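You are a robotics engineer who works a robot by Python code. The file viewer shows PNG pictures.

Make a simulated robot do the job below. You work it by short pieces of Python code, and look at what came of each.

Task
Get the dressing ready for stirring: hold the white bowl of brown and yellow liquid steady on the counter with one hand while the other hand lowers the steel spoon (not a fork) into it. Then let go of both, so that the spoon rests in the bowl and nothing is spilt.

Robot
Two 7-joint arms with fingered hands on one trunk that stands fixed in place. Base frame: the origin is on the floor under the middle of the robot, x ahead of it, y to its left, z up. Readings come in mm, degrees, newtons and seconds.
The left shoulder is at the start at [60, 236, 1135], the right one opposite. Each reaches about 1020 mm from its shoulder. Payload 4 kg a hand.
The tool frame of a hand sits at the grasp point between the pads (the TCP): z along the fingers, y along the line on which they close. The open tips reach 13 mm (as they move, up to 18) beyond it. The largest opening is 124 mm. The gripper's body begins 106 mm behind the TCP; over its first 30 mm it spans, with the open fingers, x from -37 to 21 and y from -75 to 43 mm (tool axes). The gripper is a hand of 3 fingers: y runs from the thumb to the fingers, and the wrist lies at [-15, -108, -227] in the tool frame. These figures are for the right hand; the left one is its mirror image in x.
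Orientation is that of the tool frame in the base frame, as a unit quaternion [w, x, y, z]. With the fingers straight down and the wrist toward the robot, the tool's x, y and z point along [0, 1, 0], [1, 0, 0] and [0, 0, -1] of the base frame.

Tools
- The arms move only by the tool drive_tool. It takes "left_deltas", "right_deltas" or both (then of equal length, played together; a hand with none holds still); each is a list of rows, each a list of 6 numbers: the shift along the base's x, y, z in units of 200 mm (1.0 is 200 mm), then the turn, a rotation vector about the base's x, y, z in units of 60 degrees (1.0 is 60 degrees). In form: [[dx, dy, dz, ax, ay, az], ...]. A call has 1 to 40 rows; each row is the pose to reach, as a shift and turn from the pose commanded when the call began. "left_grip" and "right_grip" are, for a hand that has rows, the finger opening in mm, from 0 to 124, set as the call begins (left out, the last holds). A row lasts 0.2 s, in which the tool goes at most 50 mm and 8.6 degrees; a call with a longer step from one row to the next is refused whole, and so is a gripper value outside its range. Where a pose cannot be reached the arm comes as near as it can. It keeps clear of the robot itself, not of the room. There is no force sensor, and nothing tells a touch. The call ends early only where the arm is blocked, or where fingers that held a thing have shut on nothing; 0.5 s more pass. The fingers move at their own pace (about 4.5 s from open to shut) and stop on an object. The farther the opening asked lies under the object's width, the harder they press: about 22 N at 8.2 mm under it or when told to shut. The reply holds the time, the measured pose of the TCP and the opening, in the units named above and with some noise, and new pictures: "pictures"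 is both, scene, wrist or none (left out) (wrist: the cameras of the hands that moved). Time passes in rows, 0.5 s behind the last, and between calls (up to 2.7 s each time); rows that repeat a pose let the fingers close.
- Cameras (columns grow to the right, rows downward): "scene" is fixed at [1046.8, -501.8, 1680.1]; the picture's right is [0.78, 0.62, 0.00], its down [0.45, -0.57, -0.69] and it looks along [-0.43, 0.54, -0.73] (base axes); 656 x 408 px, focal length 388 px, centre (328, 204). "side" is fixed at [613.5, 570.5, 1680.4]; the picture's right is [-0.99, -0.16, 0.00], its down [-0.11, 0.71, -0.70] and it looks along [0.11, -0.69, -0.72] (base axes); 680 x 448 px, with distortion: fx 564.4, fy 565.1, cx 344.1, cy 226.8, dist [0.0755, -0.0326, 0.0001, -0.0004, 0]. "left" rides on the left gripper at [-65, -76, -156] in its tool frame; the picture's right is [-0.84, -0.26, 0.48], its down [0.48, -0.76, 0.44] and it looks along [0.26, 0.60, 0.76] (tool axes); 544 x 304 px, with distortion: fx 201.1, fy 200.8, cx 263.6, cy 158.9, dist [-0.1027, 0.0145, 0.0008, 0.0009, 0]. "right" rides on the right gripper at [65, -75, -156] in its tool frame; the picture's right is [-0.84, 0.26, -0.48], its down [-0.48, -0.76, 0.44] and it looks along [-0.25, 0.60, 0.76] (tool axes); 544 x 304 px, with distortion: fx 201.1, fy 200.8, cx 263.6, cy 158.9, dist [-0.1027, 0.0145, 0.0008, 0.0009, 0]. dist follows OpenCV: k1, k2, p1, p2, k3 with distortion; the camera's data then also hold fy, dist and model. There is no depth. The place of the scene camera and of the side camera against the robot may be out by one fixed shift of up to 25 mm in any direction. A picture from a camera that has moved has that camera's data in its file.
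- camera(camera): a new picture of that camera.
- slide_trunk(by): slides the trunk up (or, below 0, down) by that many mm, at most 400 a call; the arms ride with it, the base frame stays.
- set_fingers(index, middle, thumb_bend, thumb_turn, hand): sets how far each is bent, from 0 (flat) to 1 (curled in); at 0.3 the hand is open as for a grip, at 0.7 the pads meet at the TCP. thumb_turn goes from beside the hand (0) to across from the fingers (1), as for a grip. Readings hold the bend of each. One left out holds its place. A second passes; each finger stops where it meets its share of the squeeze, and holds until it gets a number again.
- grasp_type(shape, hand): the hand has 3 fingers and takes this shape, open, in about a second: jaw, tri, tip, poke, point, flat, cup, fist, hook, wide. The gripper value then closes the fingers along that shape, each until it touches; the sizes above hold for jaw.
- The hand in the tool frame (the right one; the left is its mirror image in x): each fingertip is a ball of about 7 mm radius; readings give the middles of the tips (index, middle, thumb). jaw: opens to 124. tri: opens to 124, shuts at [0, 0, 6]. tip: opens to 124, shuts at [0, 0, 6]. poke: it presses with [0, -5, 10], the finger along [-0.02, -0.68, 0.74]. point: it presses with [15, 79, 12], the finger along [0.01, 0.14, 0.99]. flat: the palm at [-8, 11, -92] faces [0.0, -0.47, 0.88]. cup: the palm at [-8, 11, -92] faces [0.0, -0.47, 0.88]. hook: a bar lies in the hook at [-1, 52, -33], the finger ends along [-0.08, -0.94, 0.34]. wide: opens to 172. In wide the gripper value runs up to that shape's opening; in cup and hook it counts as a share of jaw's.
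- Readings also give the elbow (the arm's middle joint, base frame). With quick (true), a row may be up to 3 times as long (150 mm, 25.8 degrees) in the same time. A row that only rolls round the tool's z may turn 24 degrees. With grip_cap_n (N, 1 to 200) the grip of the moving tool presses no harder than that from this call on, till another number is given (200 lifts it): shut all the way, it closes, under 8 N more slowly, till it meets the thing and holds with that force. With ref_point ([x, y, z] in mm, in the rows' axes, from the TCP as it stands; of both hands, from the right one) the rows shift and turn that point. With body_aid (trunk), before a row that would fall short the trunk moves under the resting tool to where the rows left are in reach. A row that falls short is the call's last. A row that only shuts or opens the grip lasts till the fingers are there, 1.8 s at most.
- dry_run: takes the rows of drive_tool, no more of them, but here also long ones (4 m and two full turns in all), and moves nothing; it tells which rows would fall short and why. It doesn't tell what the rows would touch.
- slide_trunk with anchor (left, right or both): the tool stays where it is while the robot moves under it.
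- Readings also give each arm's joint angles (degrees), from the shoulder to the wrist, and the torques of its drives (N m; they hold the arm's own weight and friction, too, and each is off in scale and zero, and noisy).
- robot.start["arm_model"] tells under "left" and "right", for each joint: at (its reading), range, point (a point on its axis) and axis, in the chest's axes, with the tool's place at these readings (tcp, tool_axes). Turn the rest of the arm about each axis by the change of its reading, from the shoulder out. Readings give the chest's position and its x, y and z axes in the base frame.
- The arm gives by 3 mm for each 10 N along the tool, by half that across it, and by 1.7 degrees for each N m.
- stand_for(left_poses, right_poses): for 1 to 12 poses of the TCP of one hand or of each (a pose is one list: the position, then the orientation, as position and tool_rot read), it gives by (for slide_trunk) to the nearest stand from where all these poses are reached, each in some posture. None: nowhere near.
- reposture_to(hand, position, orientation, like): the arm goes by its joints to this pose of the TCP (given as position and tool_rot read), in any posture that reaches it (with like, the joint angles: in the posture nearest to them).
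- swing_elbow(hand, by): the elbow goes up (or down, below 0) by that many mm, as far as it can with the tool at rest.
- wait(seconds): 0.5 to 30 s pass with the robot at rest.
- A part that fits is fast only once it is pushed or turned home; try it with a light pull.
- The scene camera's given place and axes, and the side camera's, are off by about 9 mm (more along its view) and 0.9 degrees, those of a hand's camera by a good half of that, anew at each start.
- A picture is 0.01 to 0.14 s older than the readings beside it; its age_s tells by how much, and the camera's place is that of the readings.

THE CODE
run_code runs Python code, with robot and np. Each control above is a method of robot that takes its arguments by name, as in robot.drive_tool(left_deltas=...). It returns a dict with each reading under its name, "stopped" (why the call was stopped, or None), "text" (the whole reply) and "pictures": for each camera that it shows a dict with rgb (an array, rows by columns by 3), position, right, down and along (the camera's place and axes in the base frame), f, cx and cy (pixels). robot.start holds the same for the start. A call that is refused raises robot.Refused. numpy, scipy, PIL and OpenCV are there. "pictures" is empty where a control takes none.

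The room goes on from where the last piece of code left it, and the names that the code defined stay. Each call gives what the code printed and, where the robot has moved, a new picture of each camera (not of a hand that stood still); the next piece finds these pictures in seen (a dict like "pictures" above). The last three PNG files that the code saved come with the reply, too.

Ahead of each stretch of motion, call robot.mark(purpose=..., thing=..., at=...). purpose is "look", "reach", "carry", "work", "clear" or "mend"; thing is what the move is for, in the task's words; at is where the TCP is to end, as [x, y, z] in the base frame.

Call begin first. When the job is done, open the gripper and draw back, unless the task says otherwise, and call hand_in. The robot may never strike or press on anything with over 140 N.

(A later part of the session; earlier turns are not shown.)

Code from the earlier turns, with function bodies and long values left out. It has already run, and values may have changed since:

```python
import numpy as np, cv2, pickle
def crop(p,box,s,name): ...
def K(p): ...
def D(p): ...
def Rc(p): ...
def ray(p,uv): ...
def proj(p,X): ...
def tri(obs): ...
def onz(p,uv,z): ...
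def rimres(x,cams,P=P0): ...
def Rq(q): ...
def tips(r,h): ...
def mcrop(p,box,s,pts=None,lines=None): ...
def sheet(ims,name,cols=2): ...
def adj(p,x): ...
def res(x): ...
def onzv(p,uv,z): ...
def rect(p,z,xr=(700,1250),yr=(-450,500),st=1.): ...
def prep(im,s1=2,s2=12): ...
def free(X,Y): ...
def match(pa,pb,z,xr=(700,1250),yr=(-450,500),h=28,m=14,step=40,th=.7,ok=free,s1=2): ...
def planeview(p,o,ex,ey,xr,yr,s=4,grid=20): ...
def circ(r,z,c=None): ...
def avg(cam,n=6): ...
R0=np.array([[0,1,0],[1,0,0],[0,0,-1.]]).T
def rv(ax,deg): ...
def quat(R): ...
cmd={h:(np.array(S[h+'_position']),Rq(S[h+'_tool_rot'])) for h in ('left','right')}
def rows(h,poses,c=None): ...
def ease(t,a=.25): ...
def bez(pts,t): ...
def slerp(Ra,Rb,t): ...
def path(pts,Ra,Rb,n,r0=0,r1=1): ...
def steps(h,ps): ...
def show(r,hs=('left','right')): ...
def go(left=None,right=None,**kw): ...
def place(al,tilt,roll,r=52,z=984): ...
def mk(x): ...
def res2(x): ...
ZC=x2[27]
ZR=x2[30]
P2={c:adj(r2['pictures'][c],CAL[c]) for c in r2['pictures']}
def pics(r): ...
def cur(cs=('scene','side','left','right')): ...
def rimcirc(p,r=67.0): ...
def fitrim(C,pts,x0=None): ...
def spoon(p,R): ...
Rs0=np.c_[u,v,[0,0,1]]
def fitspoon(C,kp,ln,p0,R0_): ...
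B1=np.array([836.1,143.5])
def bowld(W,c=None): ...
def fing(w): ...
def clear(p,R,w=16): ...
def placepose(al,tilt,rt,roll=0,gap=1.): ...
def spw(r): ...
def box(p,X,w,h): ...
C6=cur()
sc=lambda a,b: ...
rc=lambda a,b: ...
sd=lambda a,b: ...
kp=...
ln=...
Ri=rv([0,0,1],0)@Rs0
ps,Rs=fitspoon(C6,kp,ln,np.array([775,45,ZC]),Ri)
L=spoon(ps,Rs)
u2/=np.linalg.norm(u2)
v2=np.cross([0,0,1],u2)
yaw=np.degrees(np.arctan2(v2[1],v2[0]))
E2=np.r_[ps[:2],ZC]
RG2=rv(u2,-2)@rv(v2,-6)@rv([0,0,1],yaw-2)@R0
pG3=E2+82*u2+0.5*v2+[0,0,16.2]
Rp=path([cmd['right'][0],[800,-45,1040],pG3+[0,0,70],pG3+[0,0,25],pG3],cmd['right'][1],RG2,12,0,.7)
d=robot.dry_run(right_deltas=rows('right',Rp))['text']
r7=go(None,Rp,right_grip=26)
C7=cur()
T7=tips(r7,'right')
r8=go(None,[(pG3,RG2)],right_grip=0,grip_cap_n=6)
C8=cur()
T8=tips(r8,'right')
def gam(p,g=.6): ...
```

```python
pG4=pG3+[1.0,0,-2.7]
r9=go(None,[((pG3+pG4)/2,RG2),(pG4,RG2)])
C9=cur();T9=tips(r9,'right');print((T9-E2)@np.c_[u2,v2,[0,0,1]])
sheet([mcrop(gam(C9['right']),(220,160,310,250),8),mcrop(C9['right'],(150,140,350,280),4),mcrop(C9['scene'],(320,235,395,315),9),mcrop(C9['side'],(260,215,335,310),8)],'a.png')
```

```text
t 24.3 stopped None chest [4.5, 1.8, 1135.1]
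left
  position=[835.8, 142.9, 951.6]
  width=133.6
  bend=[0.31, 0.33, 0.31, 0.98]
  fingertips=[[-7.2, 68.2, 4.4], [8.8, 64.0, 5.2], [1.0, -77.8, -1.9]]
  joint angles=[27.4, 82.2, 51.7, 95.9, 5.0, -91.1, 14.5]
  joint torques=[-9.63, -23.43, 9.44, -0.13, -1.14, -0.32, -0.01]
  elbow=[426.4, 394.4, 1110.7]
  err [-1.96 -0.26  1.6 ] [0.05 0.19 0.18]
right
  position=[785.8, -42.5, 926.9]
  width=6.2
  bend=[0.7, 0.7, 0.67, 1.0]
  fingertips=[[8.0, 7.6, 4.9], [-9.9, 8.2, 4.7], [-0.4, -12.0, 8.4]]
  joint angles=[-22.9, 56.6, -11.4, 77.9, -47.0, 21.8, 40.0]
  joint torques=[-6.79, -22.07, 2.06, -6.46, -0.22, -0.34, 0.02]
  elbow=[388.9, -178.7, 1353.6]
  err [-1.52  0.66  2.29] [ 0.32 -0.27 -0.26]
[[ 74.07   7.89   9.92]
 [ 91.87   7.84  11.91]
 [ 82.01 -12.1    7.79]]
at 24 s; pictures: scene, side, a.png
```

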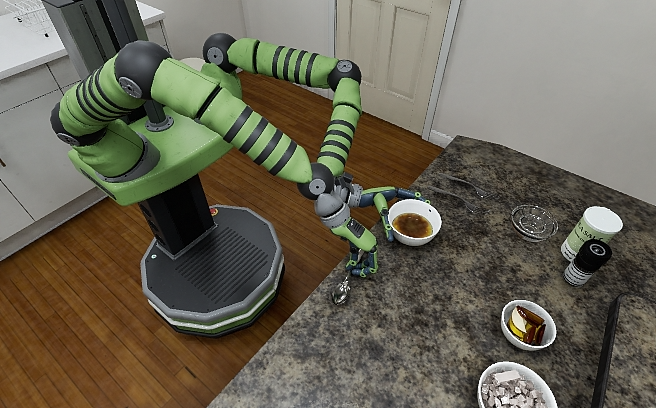

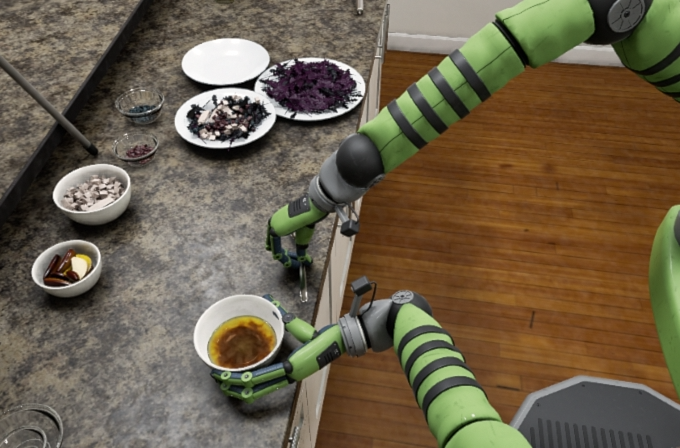

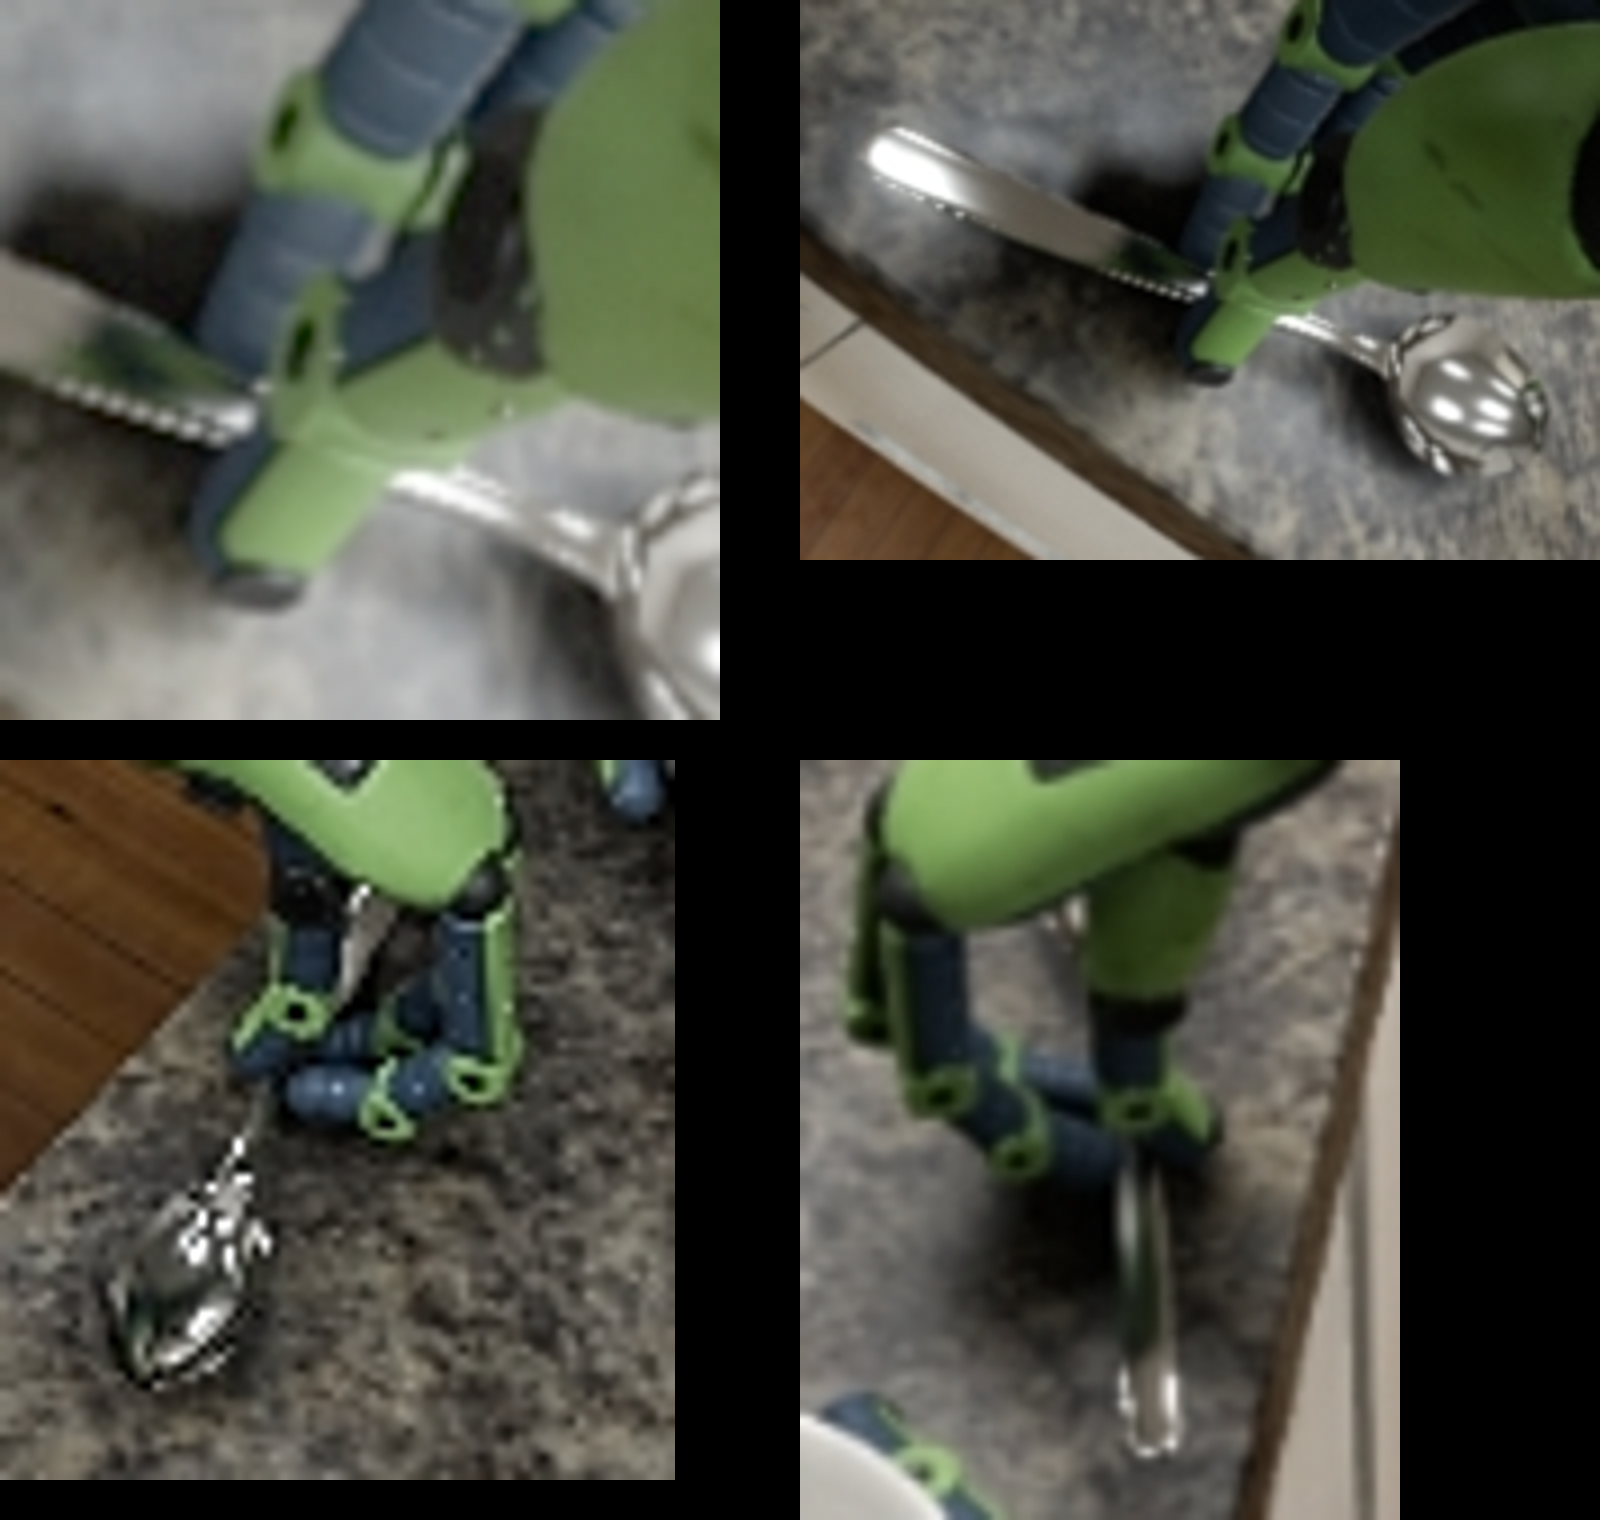

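```python
sheet([mcrop(C9['scene'],(322,262,367,312),14),mcrop(C8['scene'],(322,262,367,312),14)],'a.png')
sheet([mcrop(C9['right'],(280,205,345,270),11),mcrop(C8['right'],(280,205,345,270),11),mcrop(C7['right'],(280,205,345,270),11),mcrop(P2['right'],(280,205,345,270),11)],'b.png')
sheet([mcrop(gam(C9['right']),(160,160,270,225),10),mcrop(gam(C8['right']),(160,160,270,225),10)],'c.png',1)
```

```text
at 24 s; pictures: a.png, b.png, c.png
```

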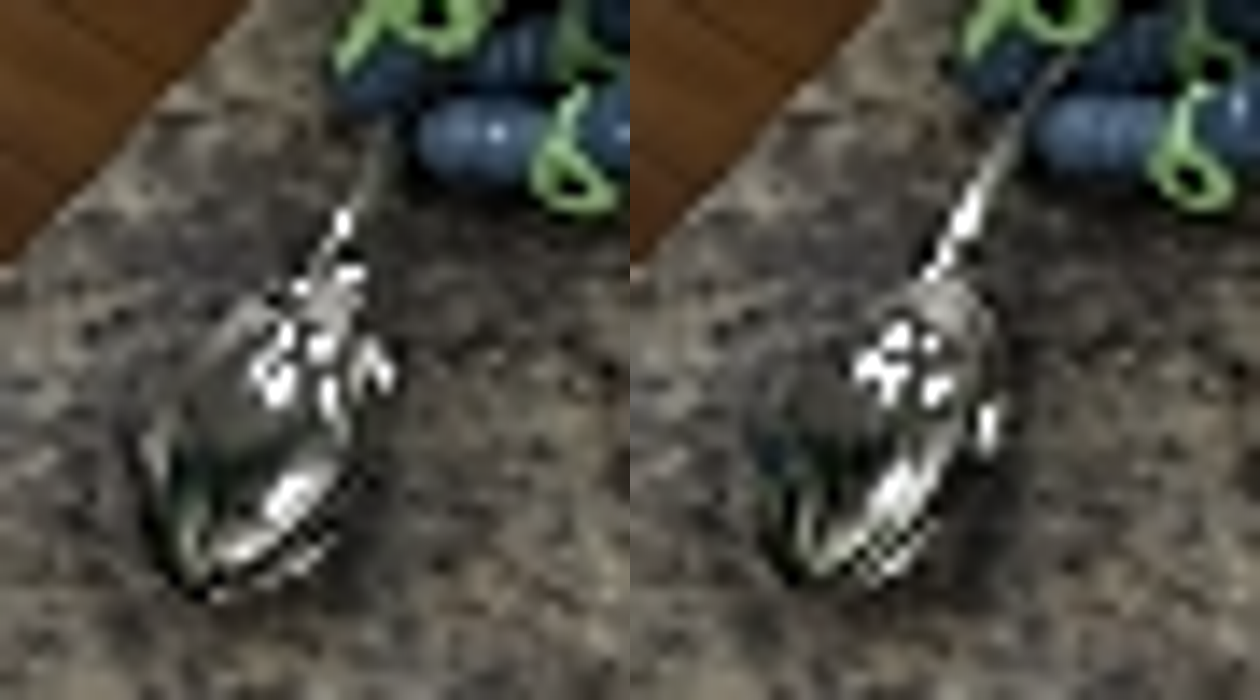

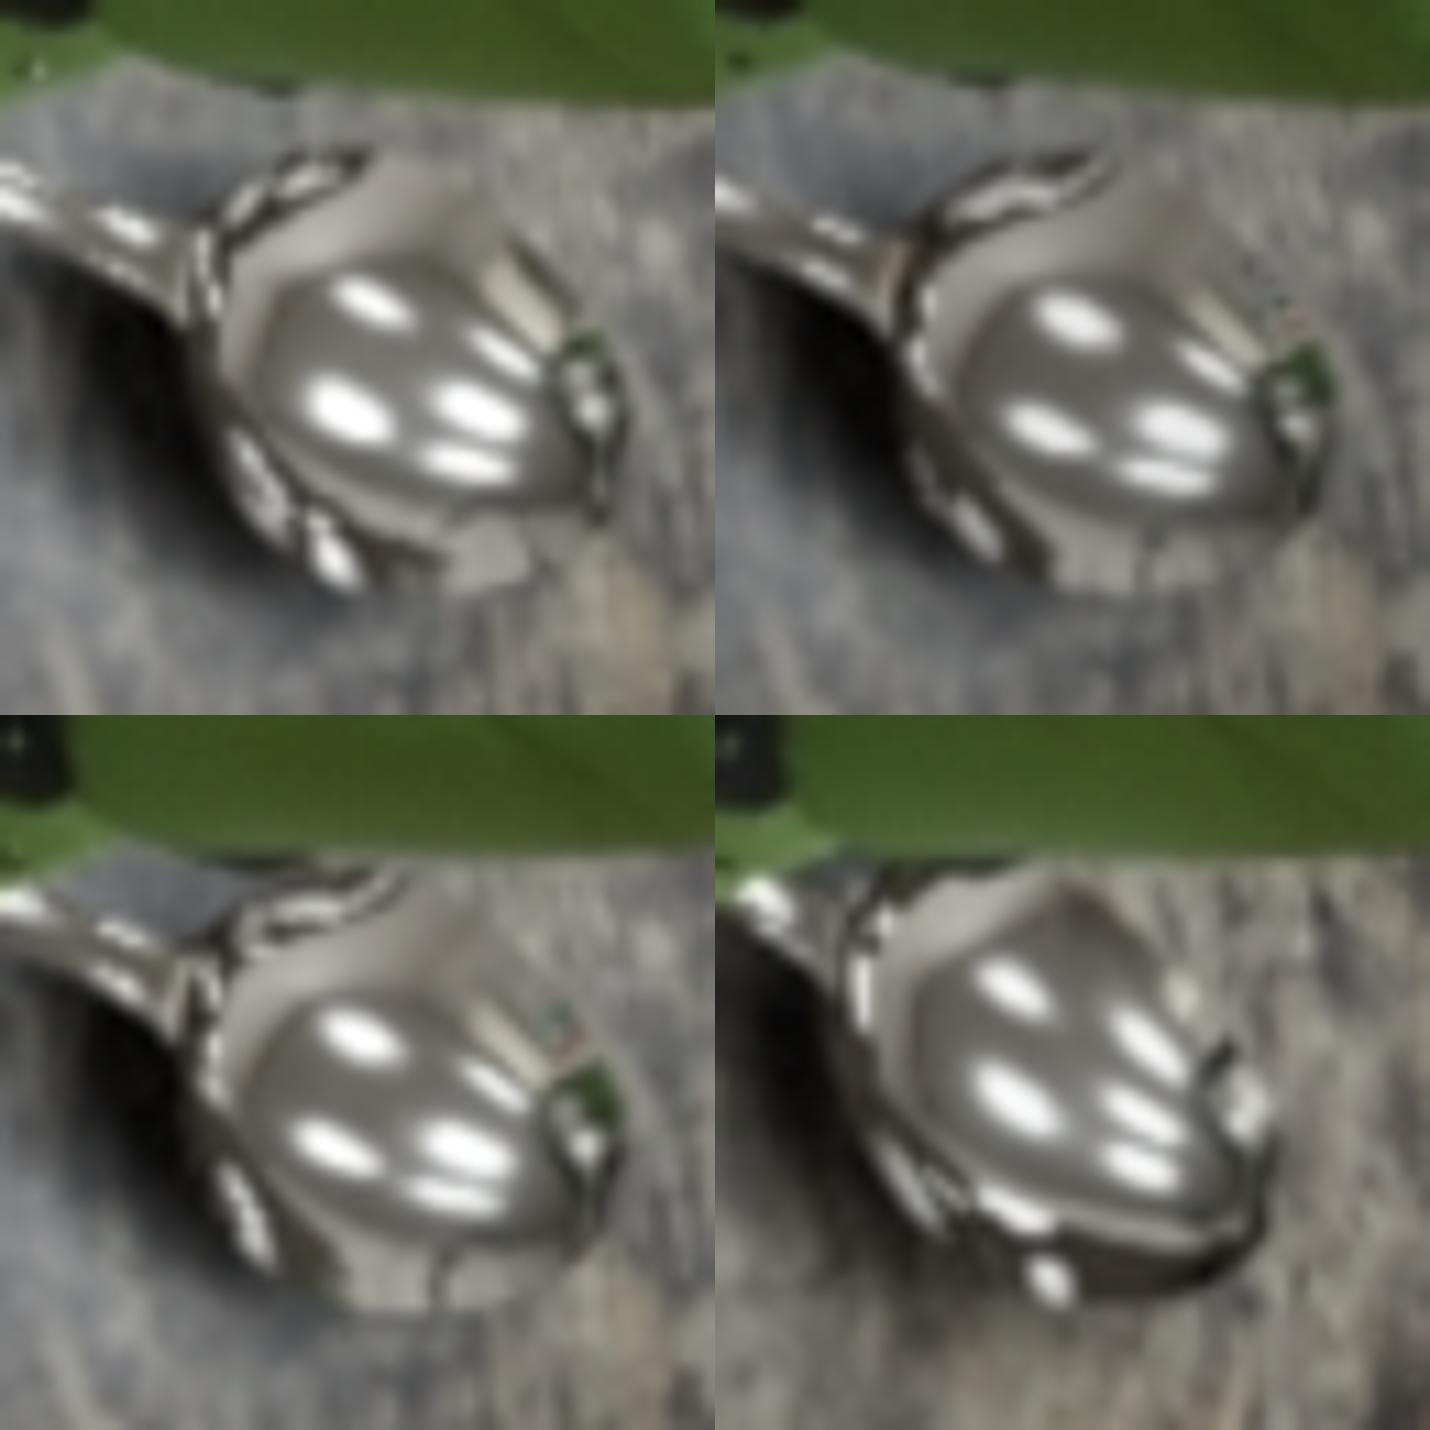

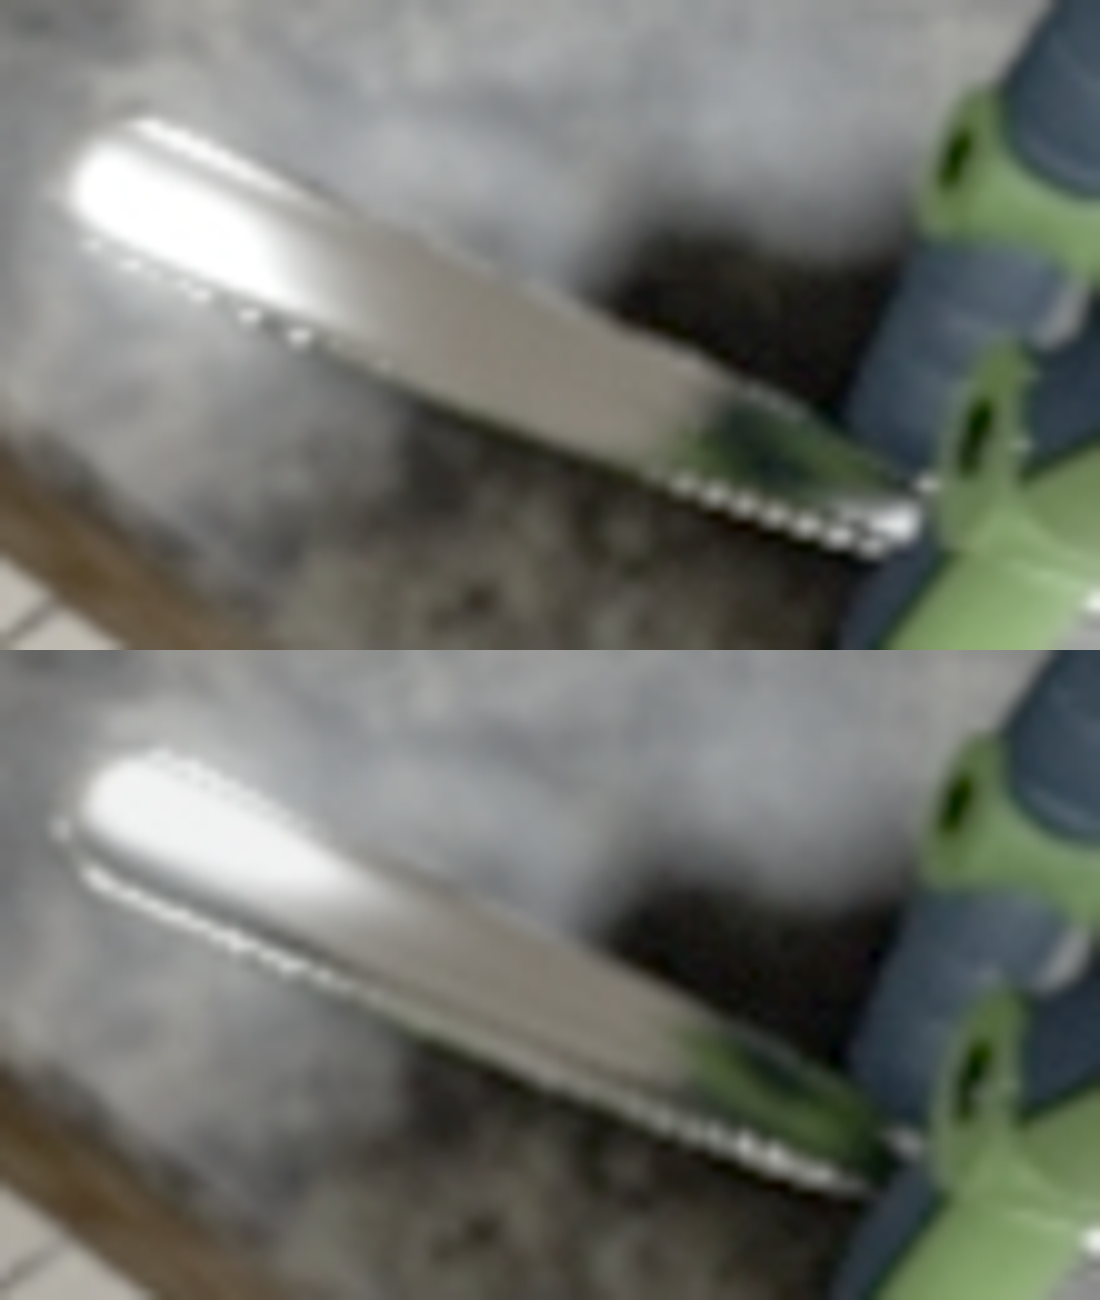

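```python
pM=pG4+[28,0,24]
robot.mark(purpose="carry",thing="steel spoon",at=[848.,195.,982.])
Rp=path([pG4,pG4+[0,0,18],pM],RG2,RG2,4)
r10=go(None,Rp)
C10=cur()
sheet([mcrop(gam(C9['right']),(160,160,345,270),7),mcrop(gam(C10['right']),(160,160,345,270),7)],'a.png',1)
sheet([mcrop(C10['scene'],(330,230,405,315),9),mcrop(C10['side'],(245,205,320,300),8)],'b.png')
```

```text
t 25.5 stopped stopped in row 4 (right hand): the held thing left the tool; the commanded pose is now the measured one chest [5.0, 1.7, 1135.0]
left
  position=[835.8, 142.9, 951.5]
  width=133.6
  bend=[0.31, 0.33, 0.31, 0.98]
  fingertips=[[-7.2, 68.2, 4.4], [8.8, 64.0, 5.2], [1.0, -77.8, -1.9]]
  joint angles=[27.5, 82.2, 51.7, 96.0, 5.0, -91.2, 14.5]
  joint torques=[-9.38, -24.07, 9.48, -0.02, -1.18, -0.16, -0.01]
  elbow=[426.4, 394.4, 1110.7]
  err [-1.96 -0.26  1.5 ] [0.05 0.19 0.18]
right
  position=[815.8, -41.6, 948.8]
  width=0.0
  bend=[0.7, 0.71, 0.7, 1.0]
  fingertips=[[9.4, 4.4, 5.2], [-9.0, 4.2, 4.5], [-0.3, -7.0, 6.6]]
  joint angles=[-19.4, 58.3, -6.2, 69.3, -44.1, 28.0, 33.1]
  joint torques=[-8.77, -25.42, 3.06, -7.67, -0.27, -0.68, 0.07]
  elbow=[401.6, -188.4, 1337.8]
  err [0.48 1.56 0.19] [ 0.39 -0.19 -0.43]
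t: 25.5
left_position: [835.8, 142.9, 951.5]
left_tool_rot: [0.638, 0.079, 0.763, -0.066]
left_width: 133.6
left_shape: wide
left_bend: [0.31, 0.33, 0.31, 0.98]
left_fingertips: [[-7.2, 68.2, 4.4], [8.8, 64.0, 5.2], [1.0, -77.8, -1.9]]
left_joint angles: [27.5, 82.2, 51.7, 96.0, 5.0, -91.2, 14.5]
left_joint torques: [-9.38, -24.07, 9.48, -0.02, -1.18, -0.16, -0.01]
left_elbow: [426.4, 394.4, 1110.7]
right_position: [815.8, -41.6, 948.8]
right_tool_rot: [0.03, 0.635, 0.771, -0.042]
right_width: 0.0
right_shape: jaw
right_bend: [0.7, 0.71, 0.7, 1.0]
right_fingertips: [[9.4, 4.4, 5.2], [-9.0, 4.2, 4.5], [-0.3, -7.0, 6.6]]
right_joint angles: [-19.4, 58.3, -6.2, 69.3, -44.1, 28.0, 33.1]
right_joint torques: [-8.77, -25.42, 3.06, -7.67, -0.27, -0.68, 0.07]
right_elbow: [401.6, -188.4, 1337.8]
right joints allow a turn about the tool's z of: [80.0, -70.0]
trunk travel left (down, up): [-498.0, 92.0]
chest position: [5.0, 1.7, 1135.0]
chest axes: [[1.0, 0.0, -0.0031], [0.0, 1.0, -0.0005], [0.0031, 0.0005, 1.0]]
stopped in row 4 (right hand): the held thing left the tool; the commanded pose is now the measured one
at 26 s; pictures: scene, right, side, a.png, b.png
```

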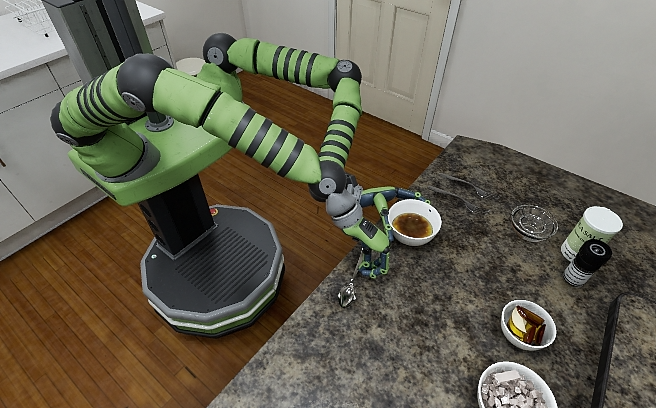

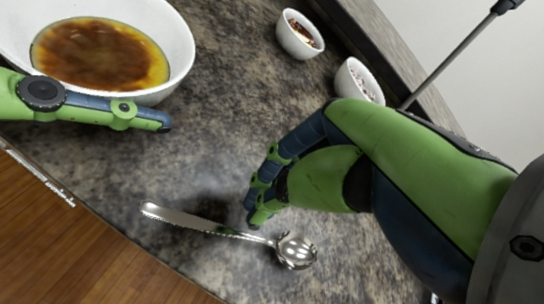

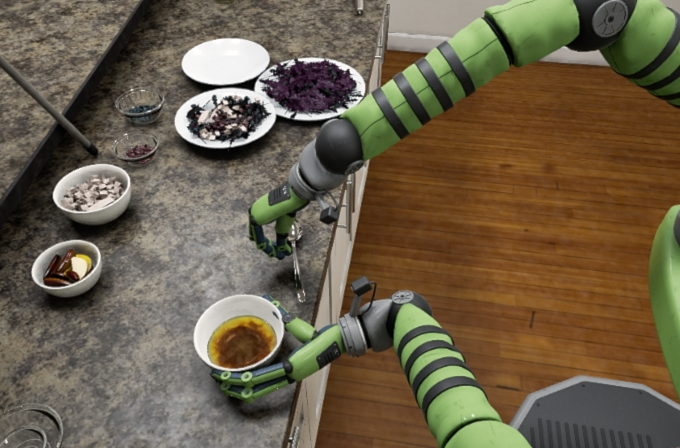

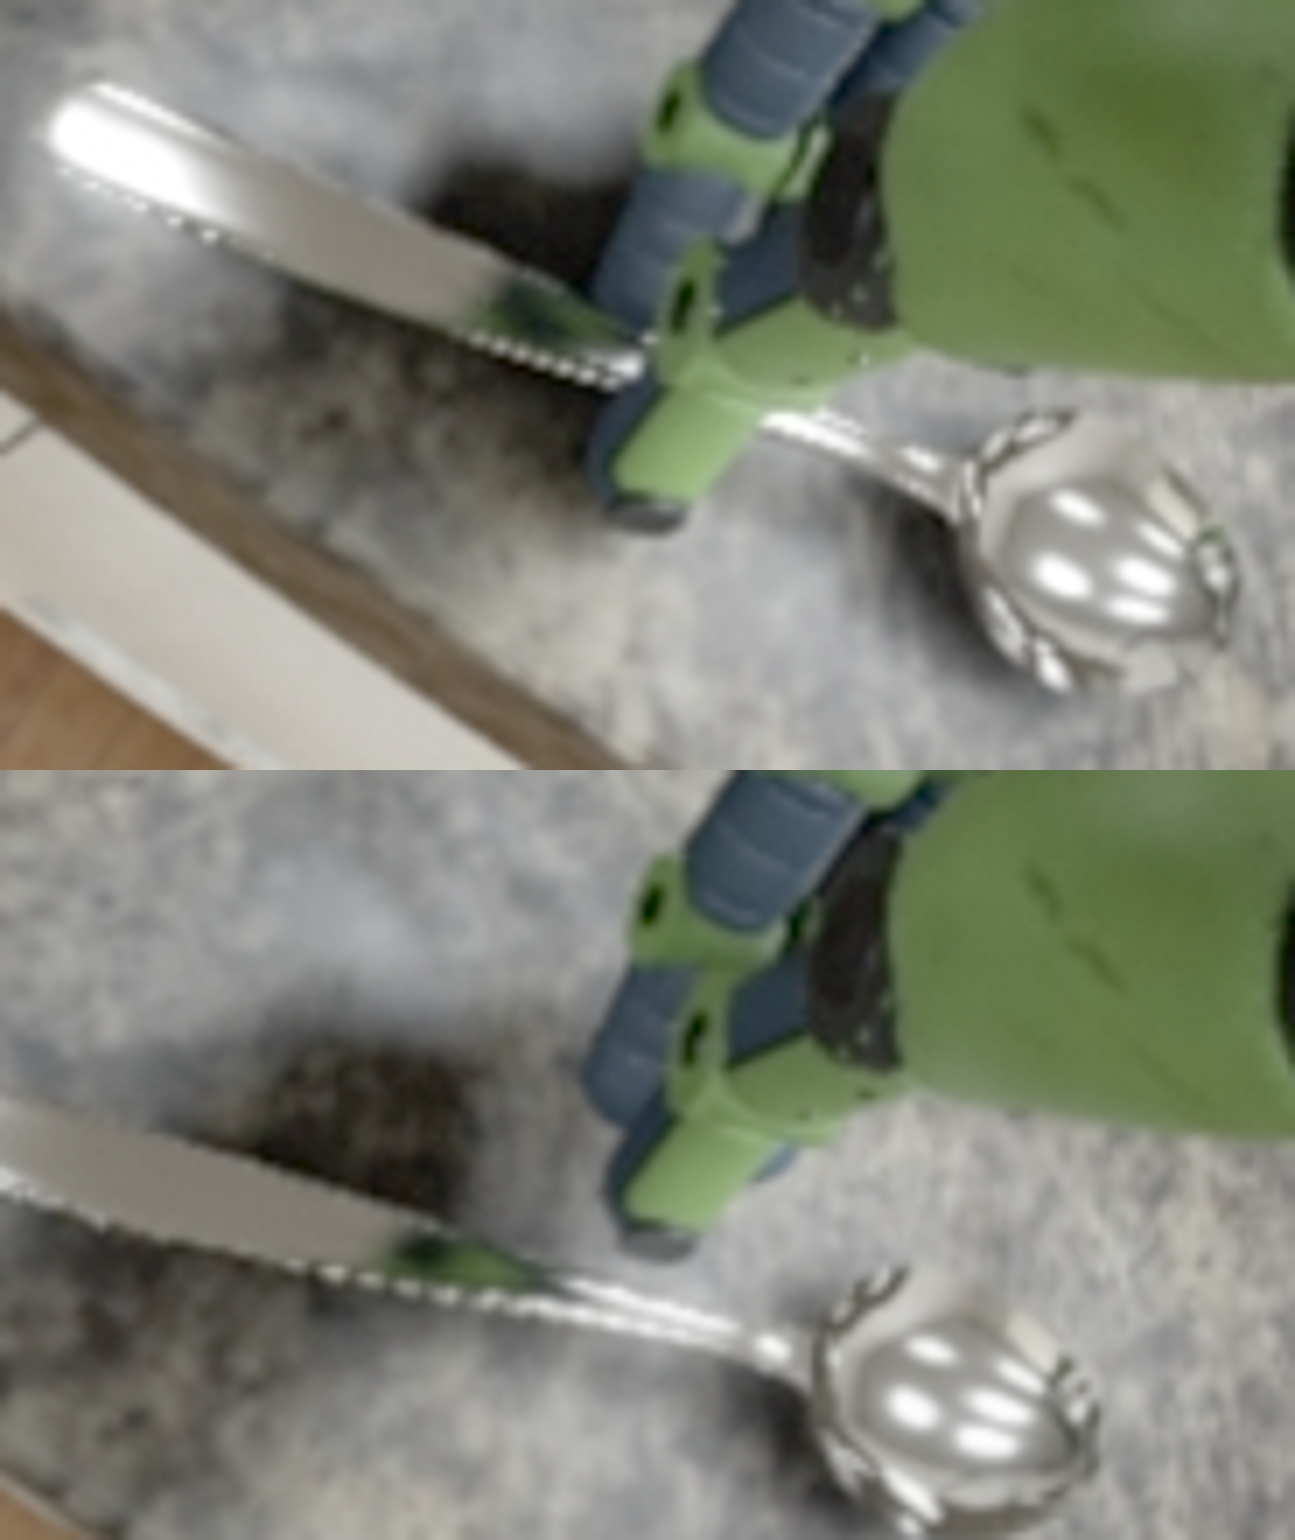

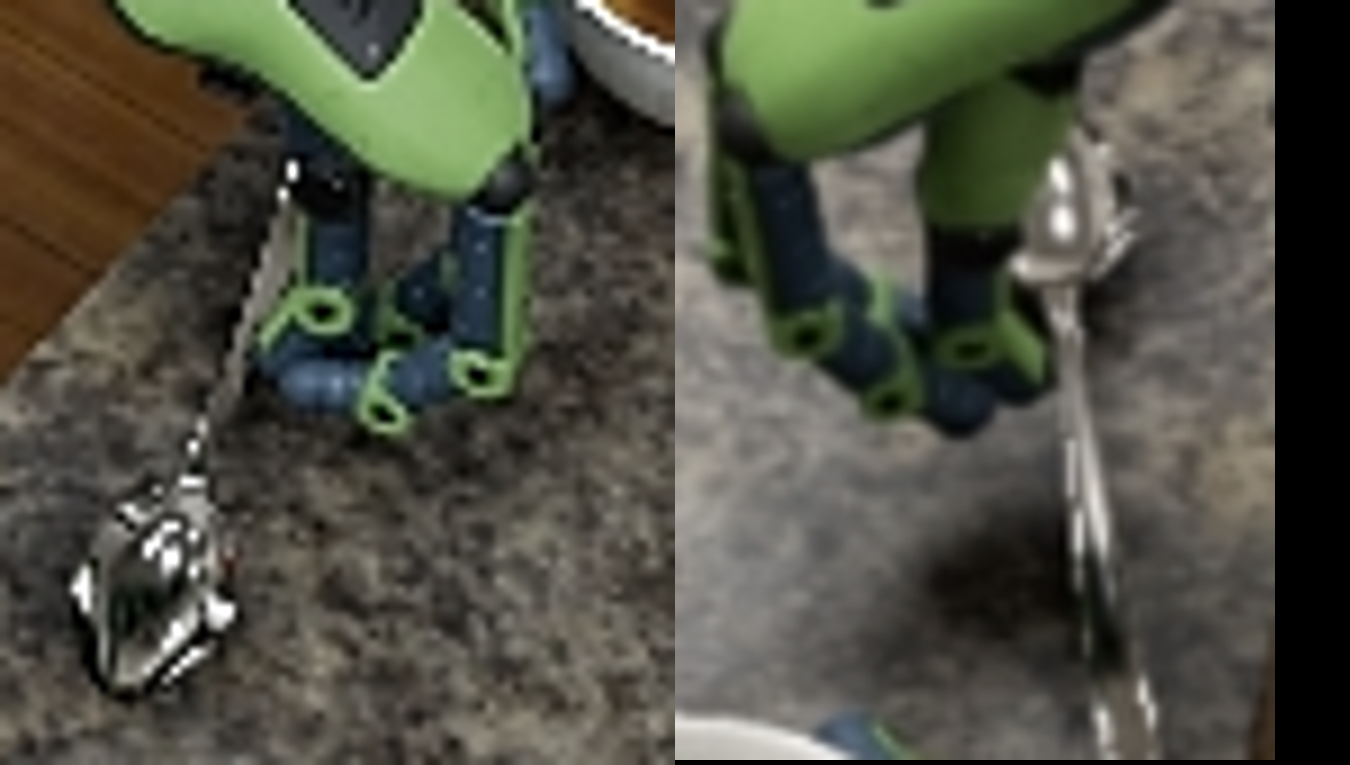

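```python
cmd['right']=(np.array(r10['right_position']),Rq(r10['right_tool_rot']))
C10=cur()
sc=lambda a,b:np.array([330+a/9,230+b/9]);rc=lambda a,b:np.array([160+a/7,160+(b-770)/7]);sd=lambda a,b:np.array([245+(a-675)/8,205+b/8])
kp=[('scene','tip',sc(115,693)),('scene','neck',sc(190,482)),('right','end',(140,208)),('right','neck',rc(818,1365)),('right','tip',rc(1093,1460)),('side','end',(302,302.5)),('side','neck',sd(1062,285))]
ln=[('right','h',rc(200,1195)),('right','h',rc(450,1265)),('right','h',rc(650,1312)),('side','h',sd(1105,640)),('side','h',sd(1080,440)),('scene','h',sc(235,365)),('right','r',rc(915,1265)),('right','r',rc(920,1532)),('side','r',sd(1137,215)),('scene','r',sc(236,600)),('scene','r',sc(73,590))]
ps,Rs=fitspoon(C10,kp,ln,np.array([767,37,ZC]),rv([0,0,1],10)@Rs0)
print(ps,Rs,ps+Rs@[110,0,14.5],np.vstack(spoon(ps,Rs))[:,2].min())
L=spoon(ps,Rs)
u3=Rs[:,0].copy();u3[2]=0;u3/=np.linalg.norm(u3);v3=np.cross([0,0,1],u3);E3=np.r_[ps[:2],ZC]
sheet([mcrop(C10['scene'],(330,230,405,315),7,None,L),mcrop(C10['right'],(130,180,330,285),5,None,L)],'a.png')
sheet([planeview(C10[c],E3+[0,0,14],u3,-v3,(-20,210),(-25,25),6,10) for c in ['scene','side','right']],'b.png',1)
for c in ['scene','side','right']:
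    d=C10[c]['position']-(E3+110*u3+[0,0,14]);print(c,d@u3/d[2],d@v3/d[2])
```

```text
res [ 0.06  0.3  -0.18  1.39 -0.13 -2.34 -0.9   0.19  1.5  -1.83  0.08 -0.2  -0.24  0.1  -0.99 -0.75 -1.25 -0.77 -0.31  0.26  1.59  0.4   1.23  0.89  0.85]
[768.03  35.92 909.09] [[ 0.32  0.95  0.01]
 [-0.95  0.32  0.03]
 [ 0.03 -0.02  1.  ]] [803.25 -67.78 926.87] 911.5892502512819
scene 0.6186605520877148 0.13828103152166343
side -0.8799548107977445 0.04011377198790984
right -0.6166549219296579 -0.19373286148621482
at 26 s; pictures: a.png, b.png
```

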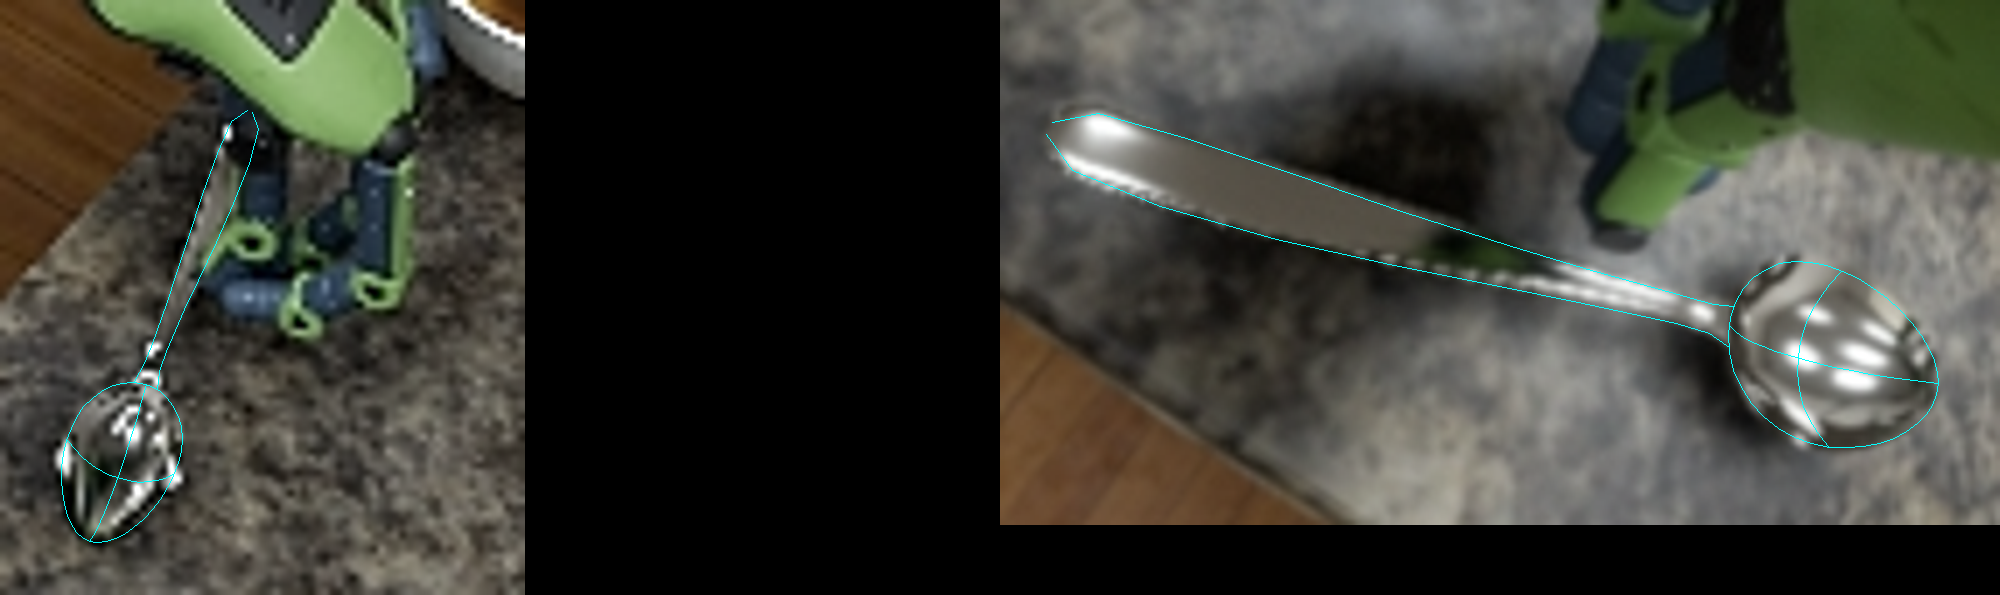

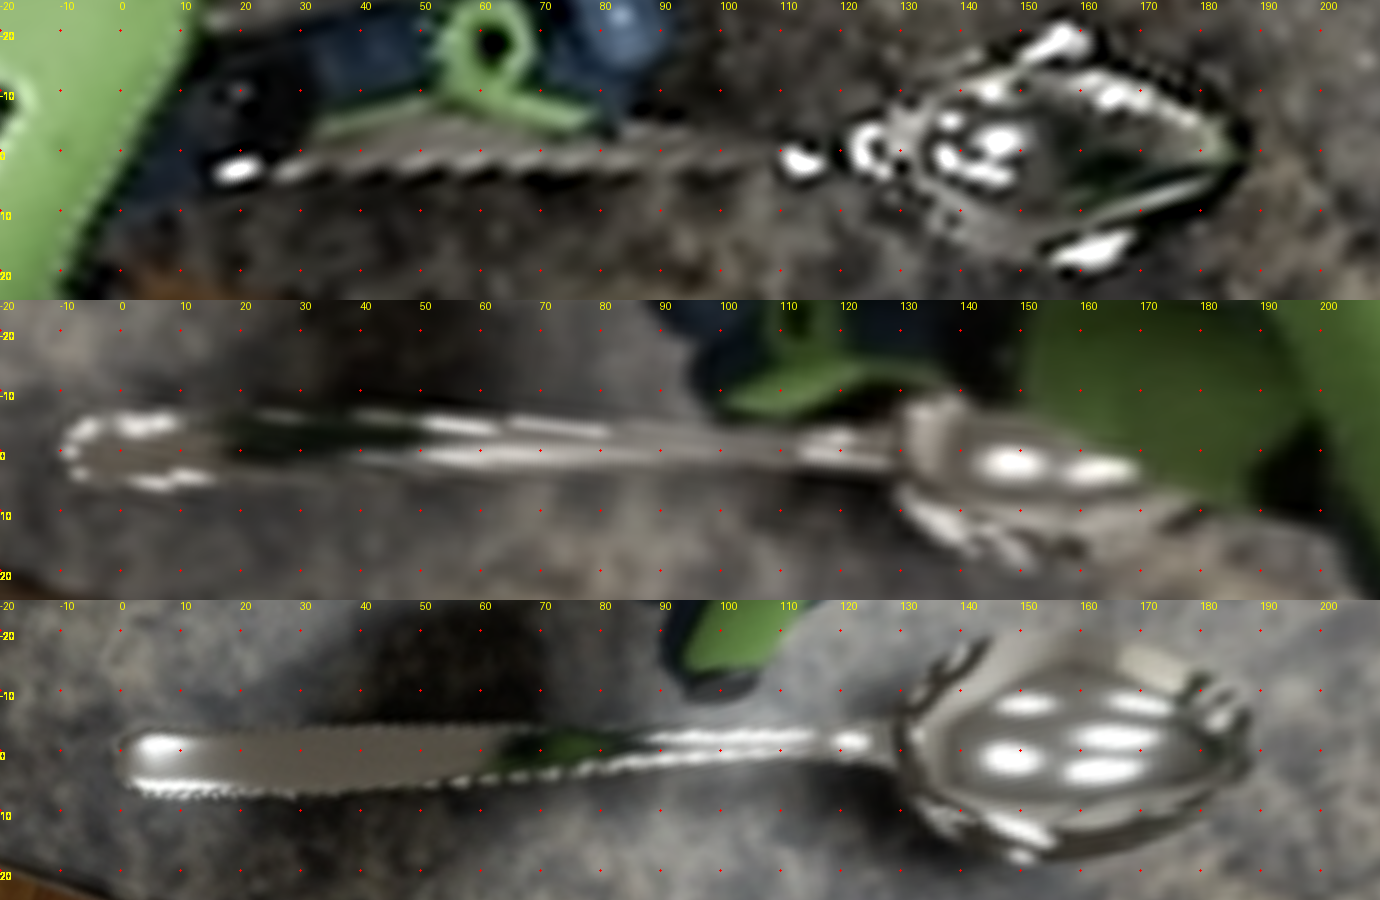

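```python
yaw=np.degrees(np.arctan2(v3[1],v3[0]))
RG3=rv(u3,-5)@rv(v3,-1)@rv([0,0,1],yaw)@R0
pG5=E3+106.5*u3+1.0*v3+[1.5,0,14.0]
p0=cmd['right'][0]
Rp=path([p0,pG5+[0,0,28],pG5+[0,0,26],pG5+[0,0,16],pG5],cmd['right'][1],RG3,9,0,.7);print(yaw,pG5,steps('right',Rp),[round(p[2]) for p,R in Rp])
d=robot.dry_run(right_deltas=rows('right',Rp))['text'];print(d)
assert d.startswith('every')
robot.mark(purpose="mend",thing="steel spoon: grip it anew at the neck",at=[float(a) for a in pG5])
r11=go(None,Rp,right_grip=22)
C11=cur();T11=tips(r11,'right');print((T11-E3)@np.c_[u3,v3,[0,0,1]])
sheet([planeview(gam(C11[c]),E3+[0,0,12],u3,-v3,(-20,210),(-35,35),5,10) for c in ['scene','side','right']],'a.png',1)
```

```text
18.63444444122563 [804.5  -64.67 925.11] (np.float64(7.939441722776343), np.float64(1.9945692957461238)) [949, 950, 951, 949, 945, 940, 933, 927, 925]
every row is in reach
right fingertips at the last pose, as now bent (base frame): [[805.0, -57.0, 920.0], [810.0, -73.0, 920.0], [798.0, -68.0, 919.0]]
t 27.8 stopped None chest [5.0, 1.6, 1135.0]
left
  position=[835.9, 142.8, 951.5]
  width=133.6
  bend=[0.31, 0.33, 0.31, 0.98]
  fingertips=[[-7.2, 68.2, 4.4], [8.8, 64.0, 5.2], [1.0, -77.8, -1.9]]
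  joint angles=[27.5, 82.2, 51.7, 96.0, 5.0, -91.1, 14.5]
  joint torques=[-9.55, -23.58, 9.42, 0.09, -1.21, -0.18, -0.01]
  elbow=[426.4, 394.4, 1110.7]
  err [-1.86 -0.36  1.5 ] [0.05 0.19 0.18]
right
  position=[803.0, -66.5, 926.1]
  width=22.2
  bend=[0.63, 0.63, 0.63, 1.0]
  fingertips=[[7.6, 18.4, 4.7], [-8.6, 18.3, 5.9], [-0.3, -17.5, 7.8]]
  joint angles=[-8.7, 57.7, 4.8, 70.5, -39.8, 27.9, 17.1]
  joint torques=[-9.23, -26.73, 4.58, -6.64, -0.19, -0.8, 0.14]
  elbow=[410.8, -243.3, 1323.9]
  err [-1.5  -1.83  0.99] [-0.19 -0.18  0.23]
[[100.67  18.3    8.58]
 [116.89  18.19   7.74]
 [108.77 -17.68   8.72]]
at 28 s; pictures: scene, right, side, a.png
```

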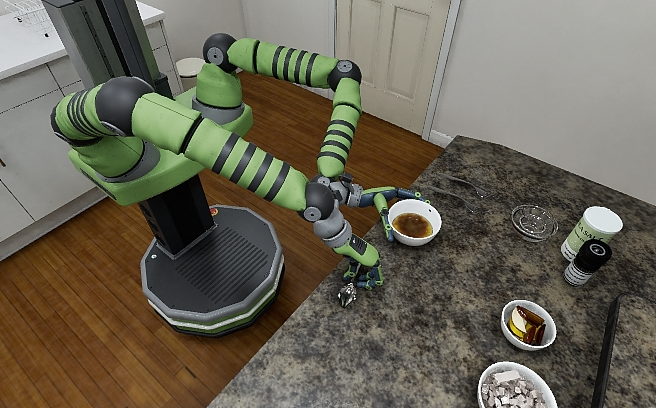

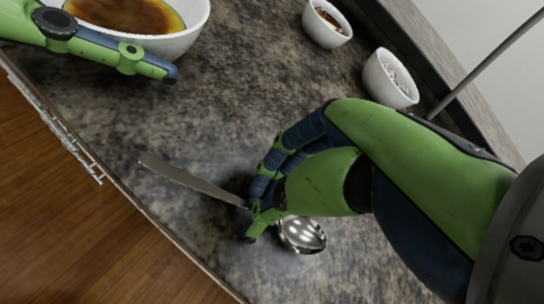

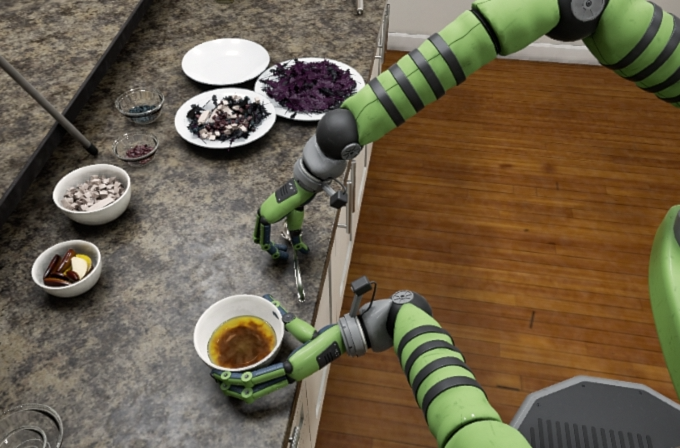

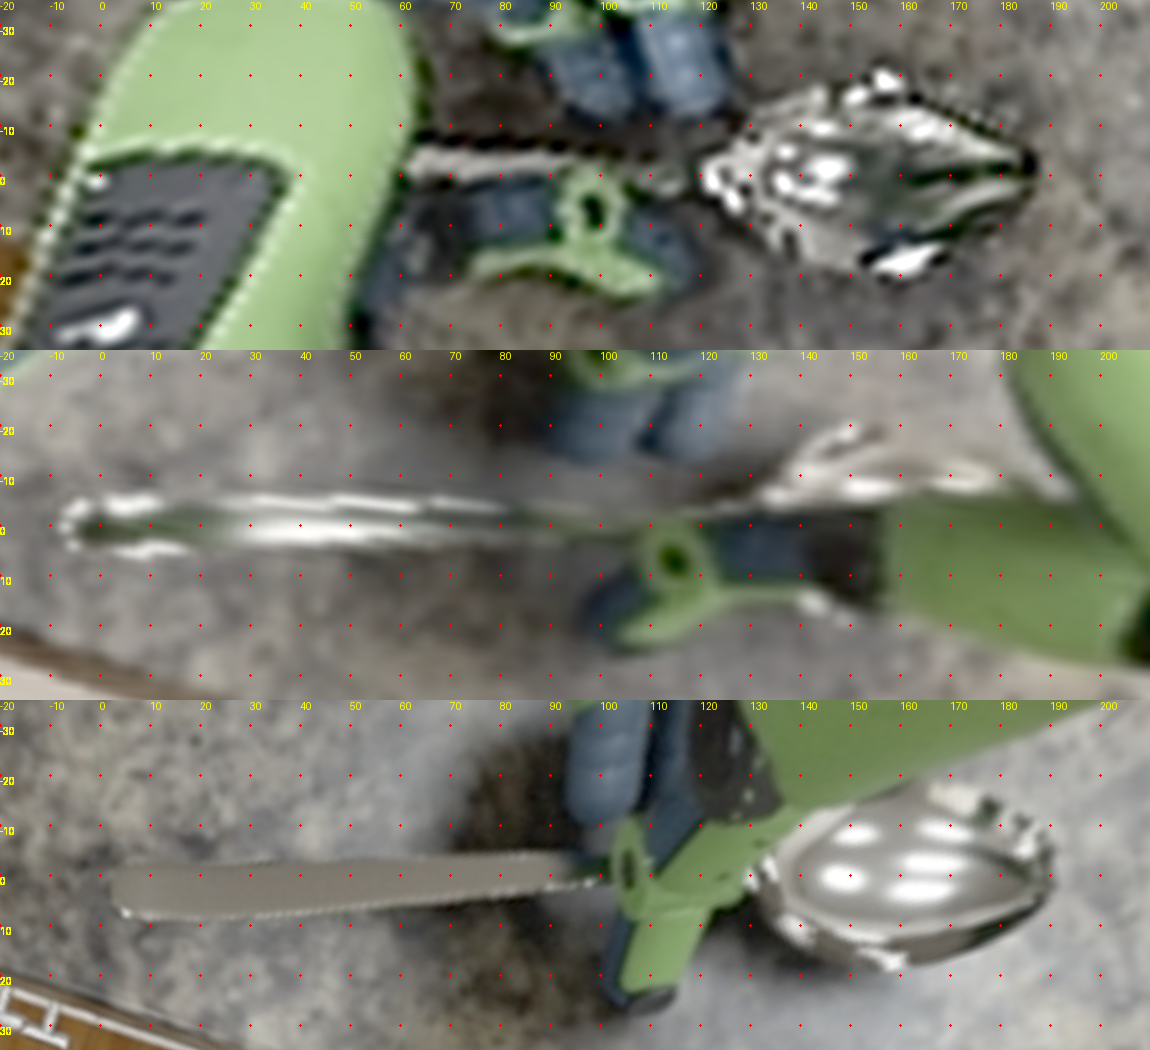

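```python
pG6=pG5+[0,0,-1.4]
r12=go(None,[(pG5+(pG6-pG5)*min(1,k/3),RG3) for k in range(1,6)],right_grip=0,grip_cap_n=5)
C12=cur();T12=tips(r12,'right');print((T12-E3)@np.c_[u3,v3,[0,0,1]])
def look4(C,r,name='a.png'):
    X=r['right_position']
    sheet([mcrop(gam(C['right']),(220,160,310,250),8),mcrop(gam(C['right'],.8),(125,125,345,285),4),mcrop(gam(C['scene'],.8),box(C['scene'],X,40,40),9),mcrop(gam(C['side'],.8),box(C['side'],X,45,50),7)],name)
look4(C12,r12)
```

```text
t 30.1 stopped None chest [5.0, 1.6, 1135.0]
left
  position=[835.9, 142.8, 951.5]
  width=133.6
  bend=[0.31, 0.33, 0.31, 0.98]
  fingertips=[[-7.2, 68.2, 4.4], [8.8, 64.0, 5.2], [1.0, -77.8, -1.9]]
  joint angles=[27.5, 82.2, 51.7, 96.0, 5.0, -91.1, 14.5]
  joint torques=[-9.67, -23.62, 9.44, 0.03, -1.17, -0.21, -0.04]
  elbow=[426.4, 394.4, 1110.7]
  err [-1.86 -0.36  1.5 ] [0.05 0.19 0.18]
right
  position=[803.3, -67.9, 922.9]
  width=0.0
  bend=[0.7, 0.7, 0.7, 1.0]
  fingertips=[[7.8, 6.7, 4.8], [-8.5, 7.0, 3.8], [-0.1, -5.0, 7.3]]
  joint angles=[-8.7, 57.9, 4.7, 70.4, -39.8, 27.8, 17.2]
  joint torques=[-8.43, -25.71, 4.92, -7.2, -0.09, -0.61, 0.03]
  elbow=[411.7, -244.3, 1321.8]
  err [-1.2  -3.23 -0.81] [-0.19 -0.18  0.23]
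[[101.94   6.47   6.27]
 [118.21   6.95   7.59]
 [109.93  -5.35   4.95]]
at 30 s; pictures: scene, right, side, a.png
```

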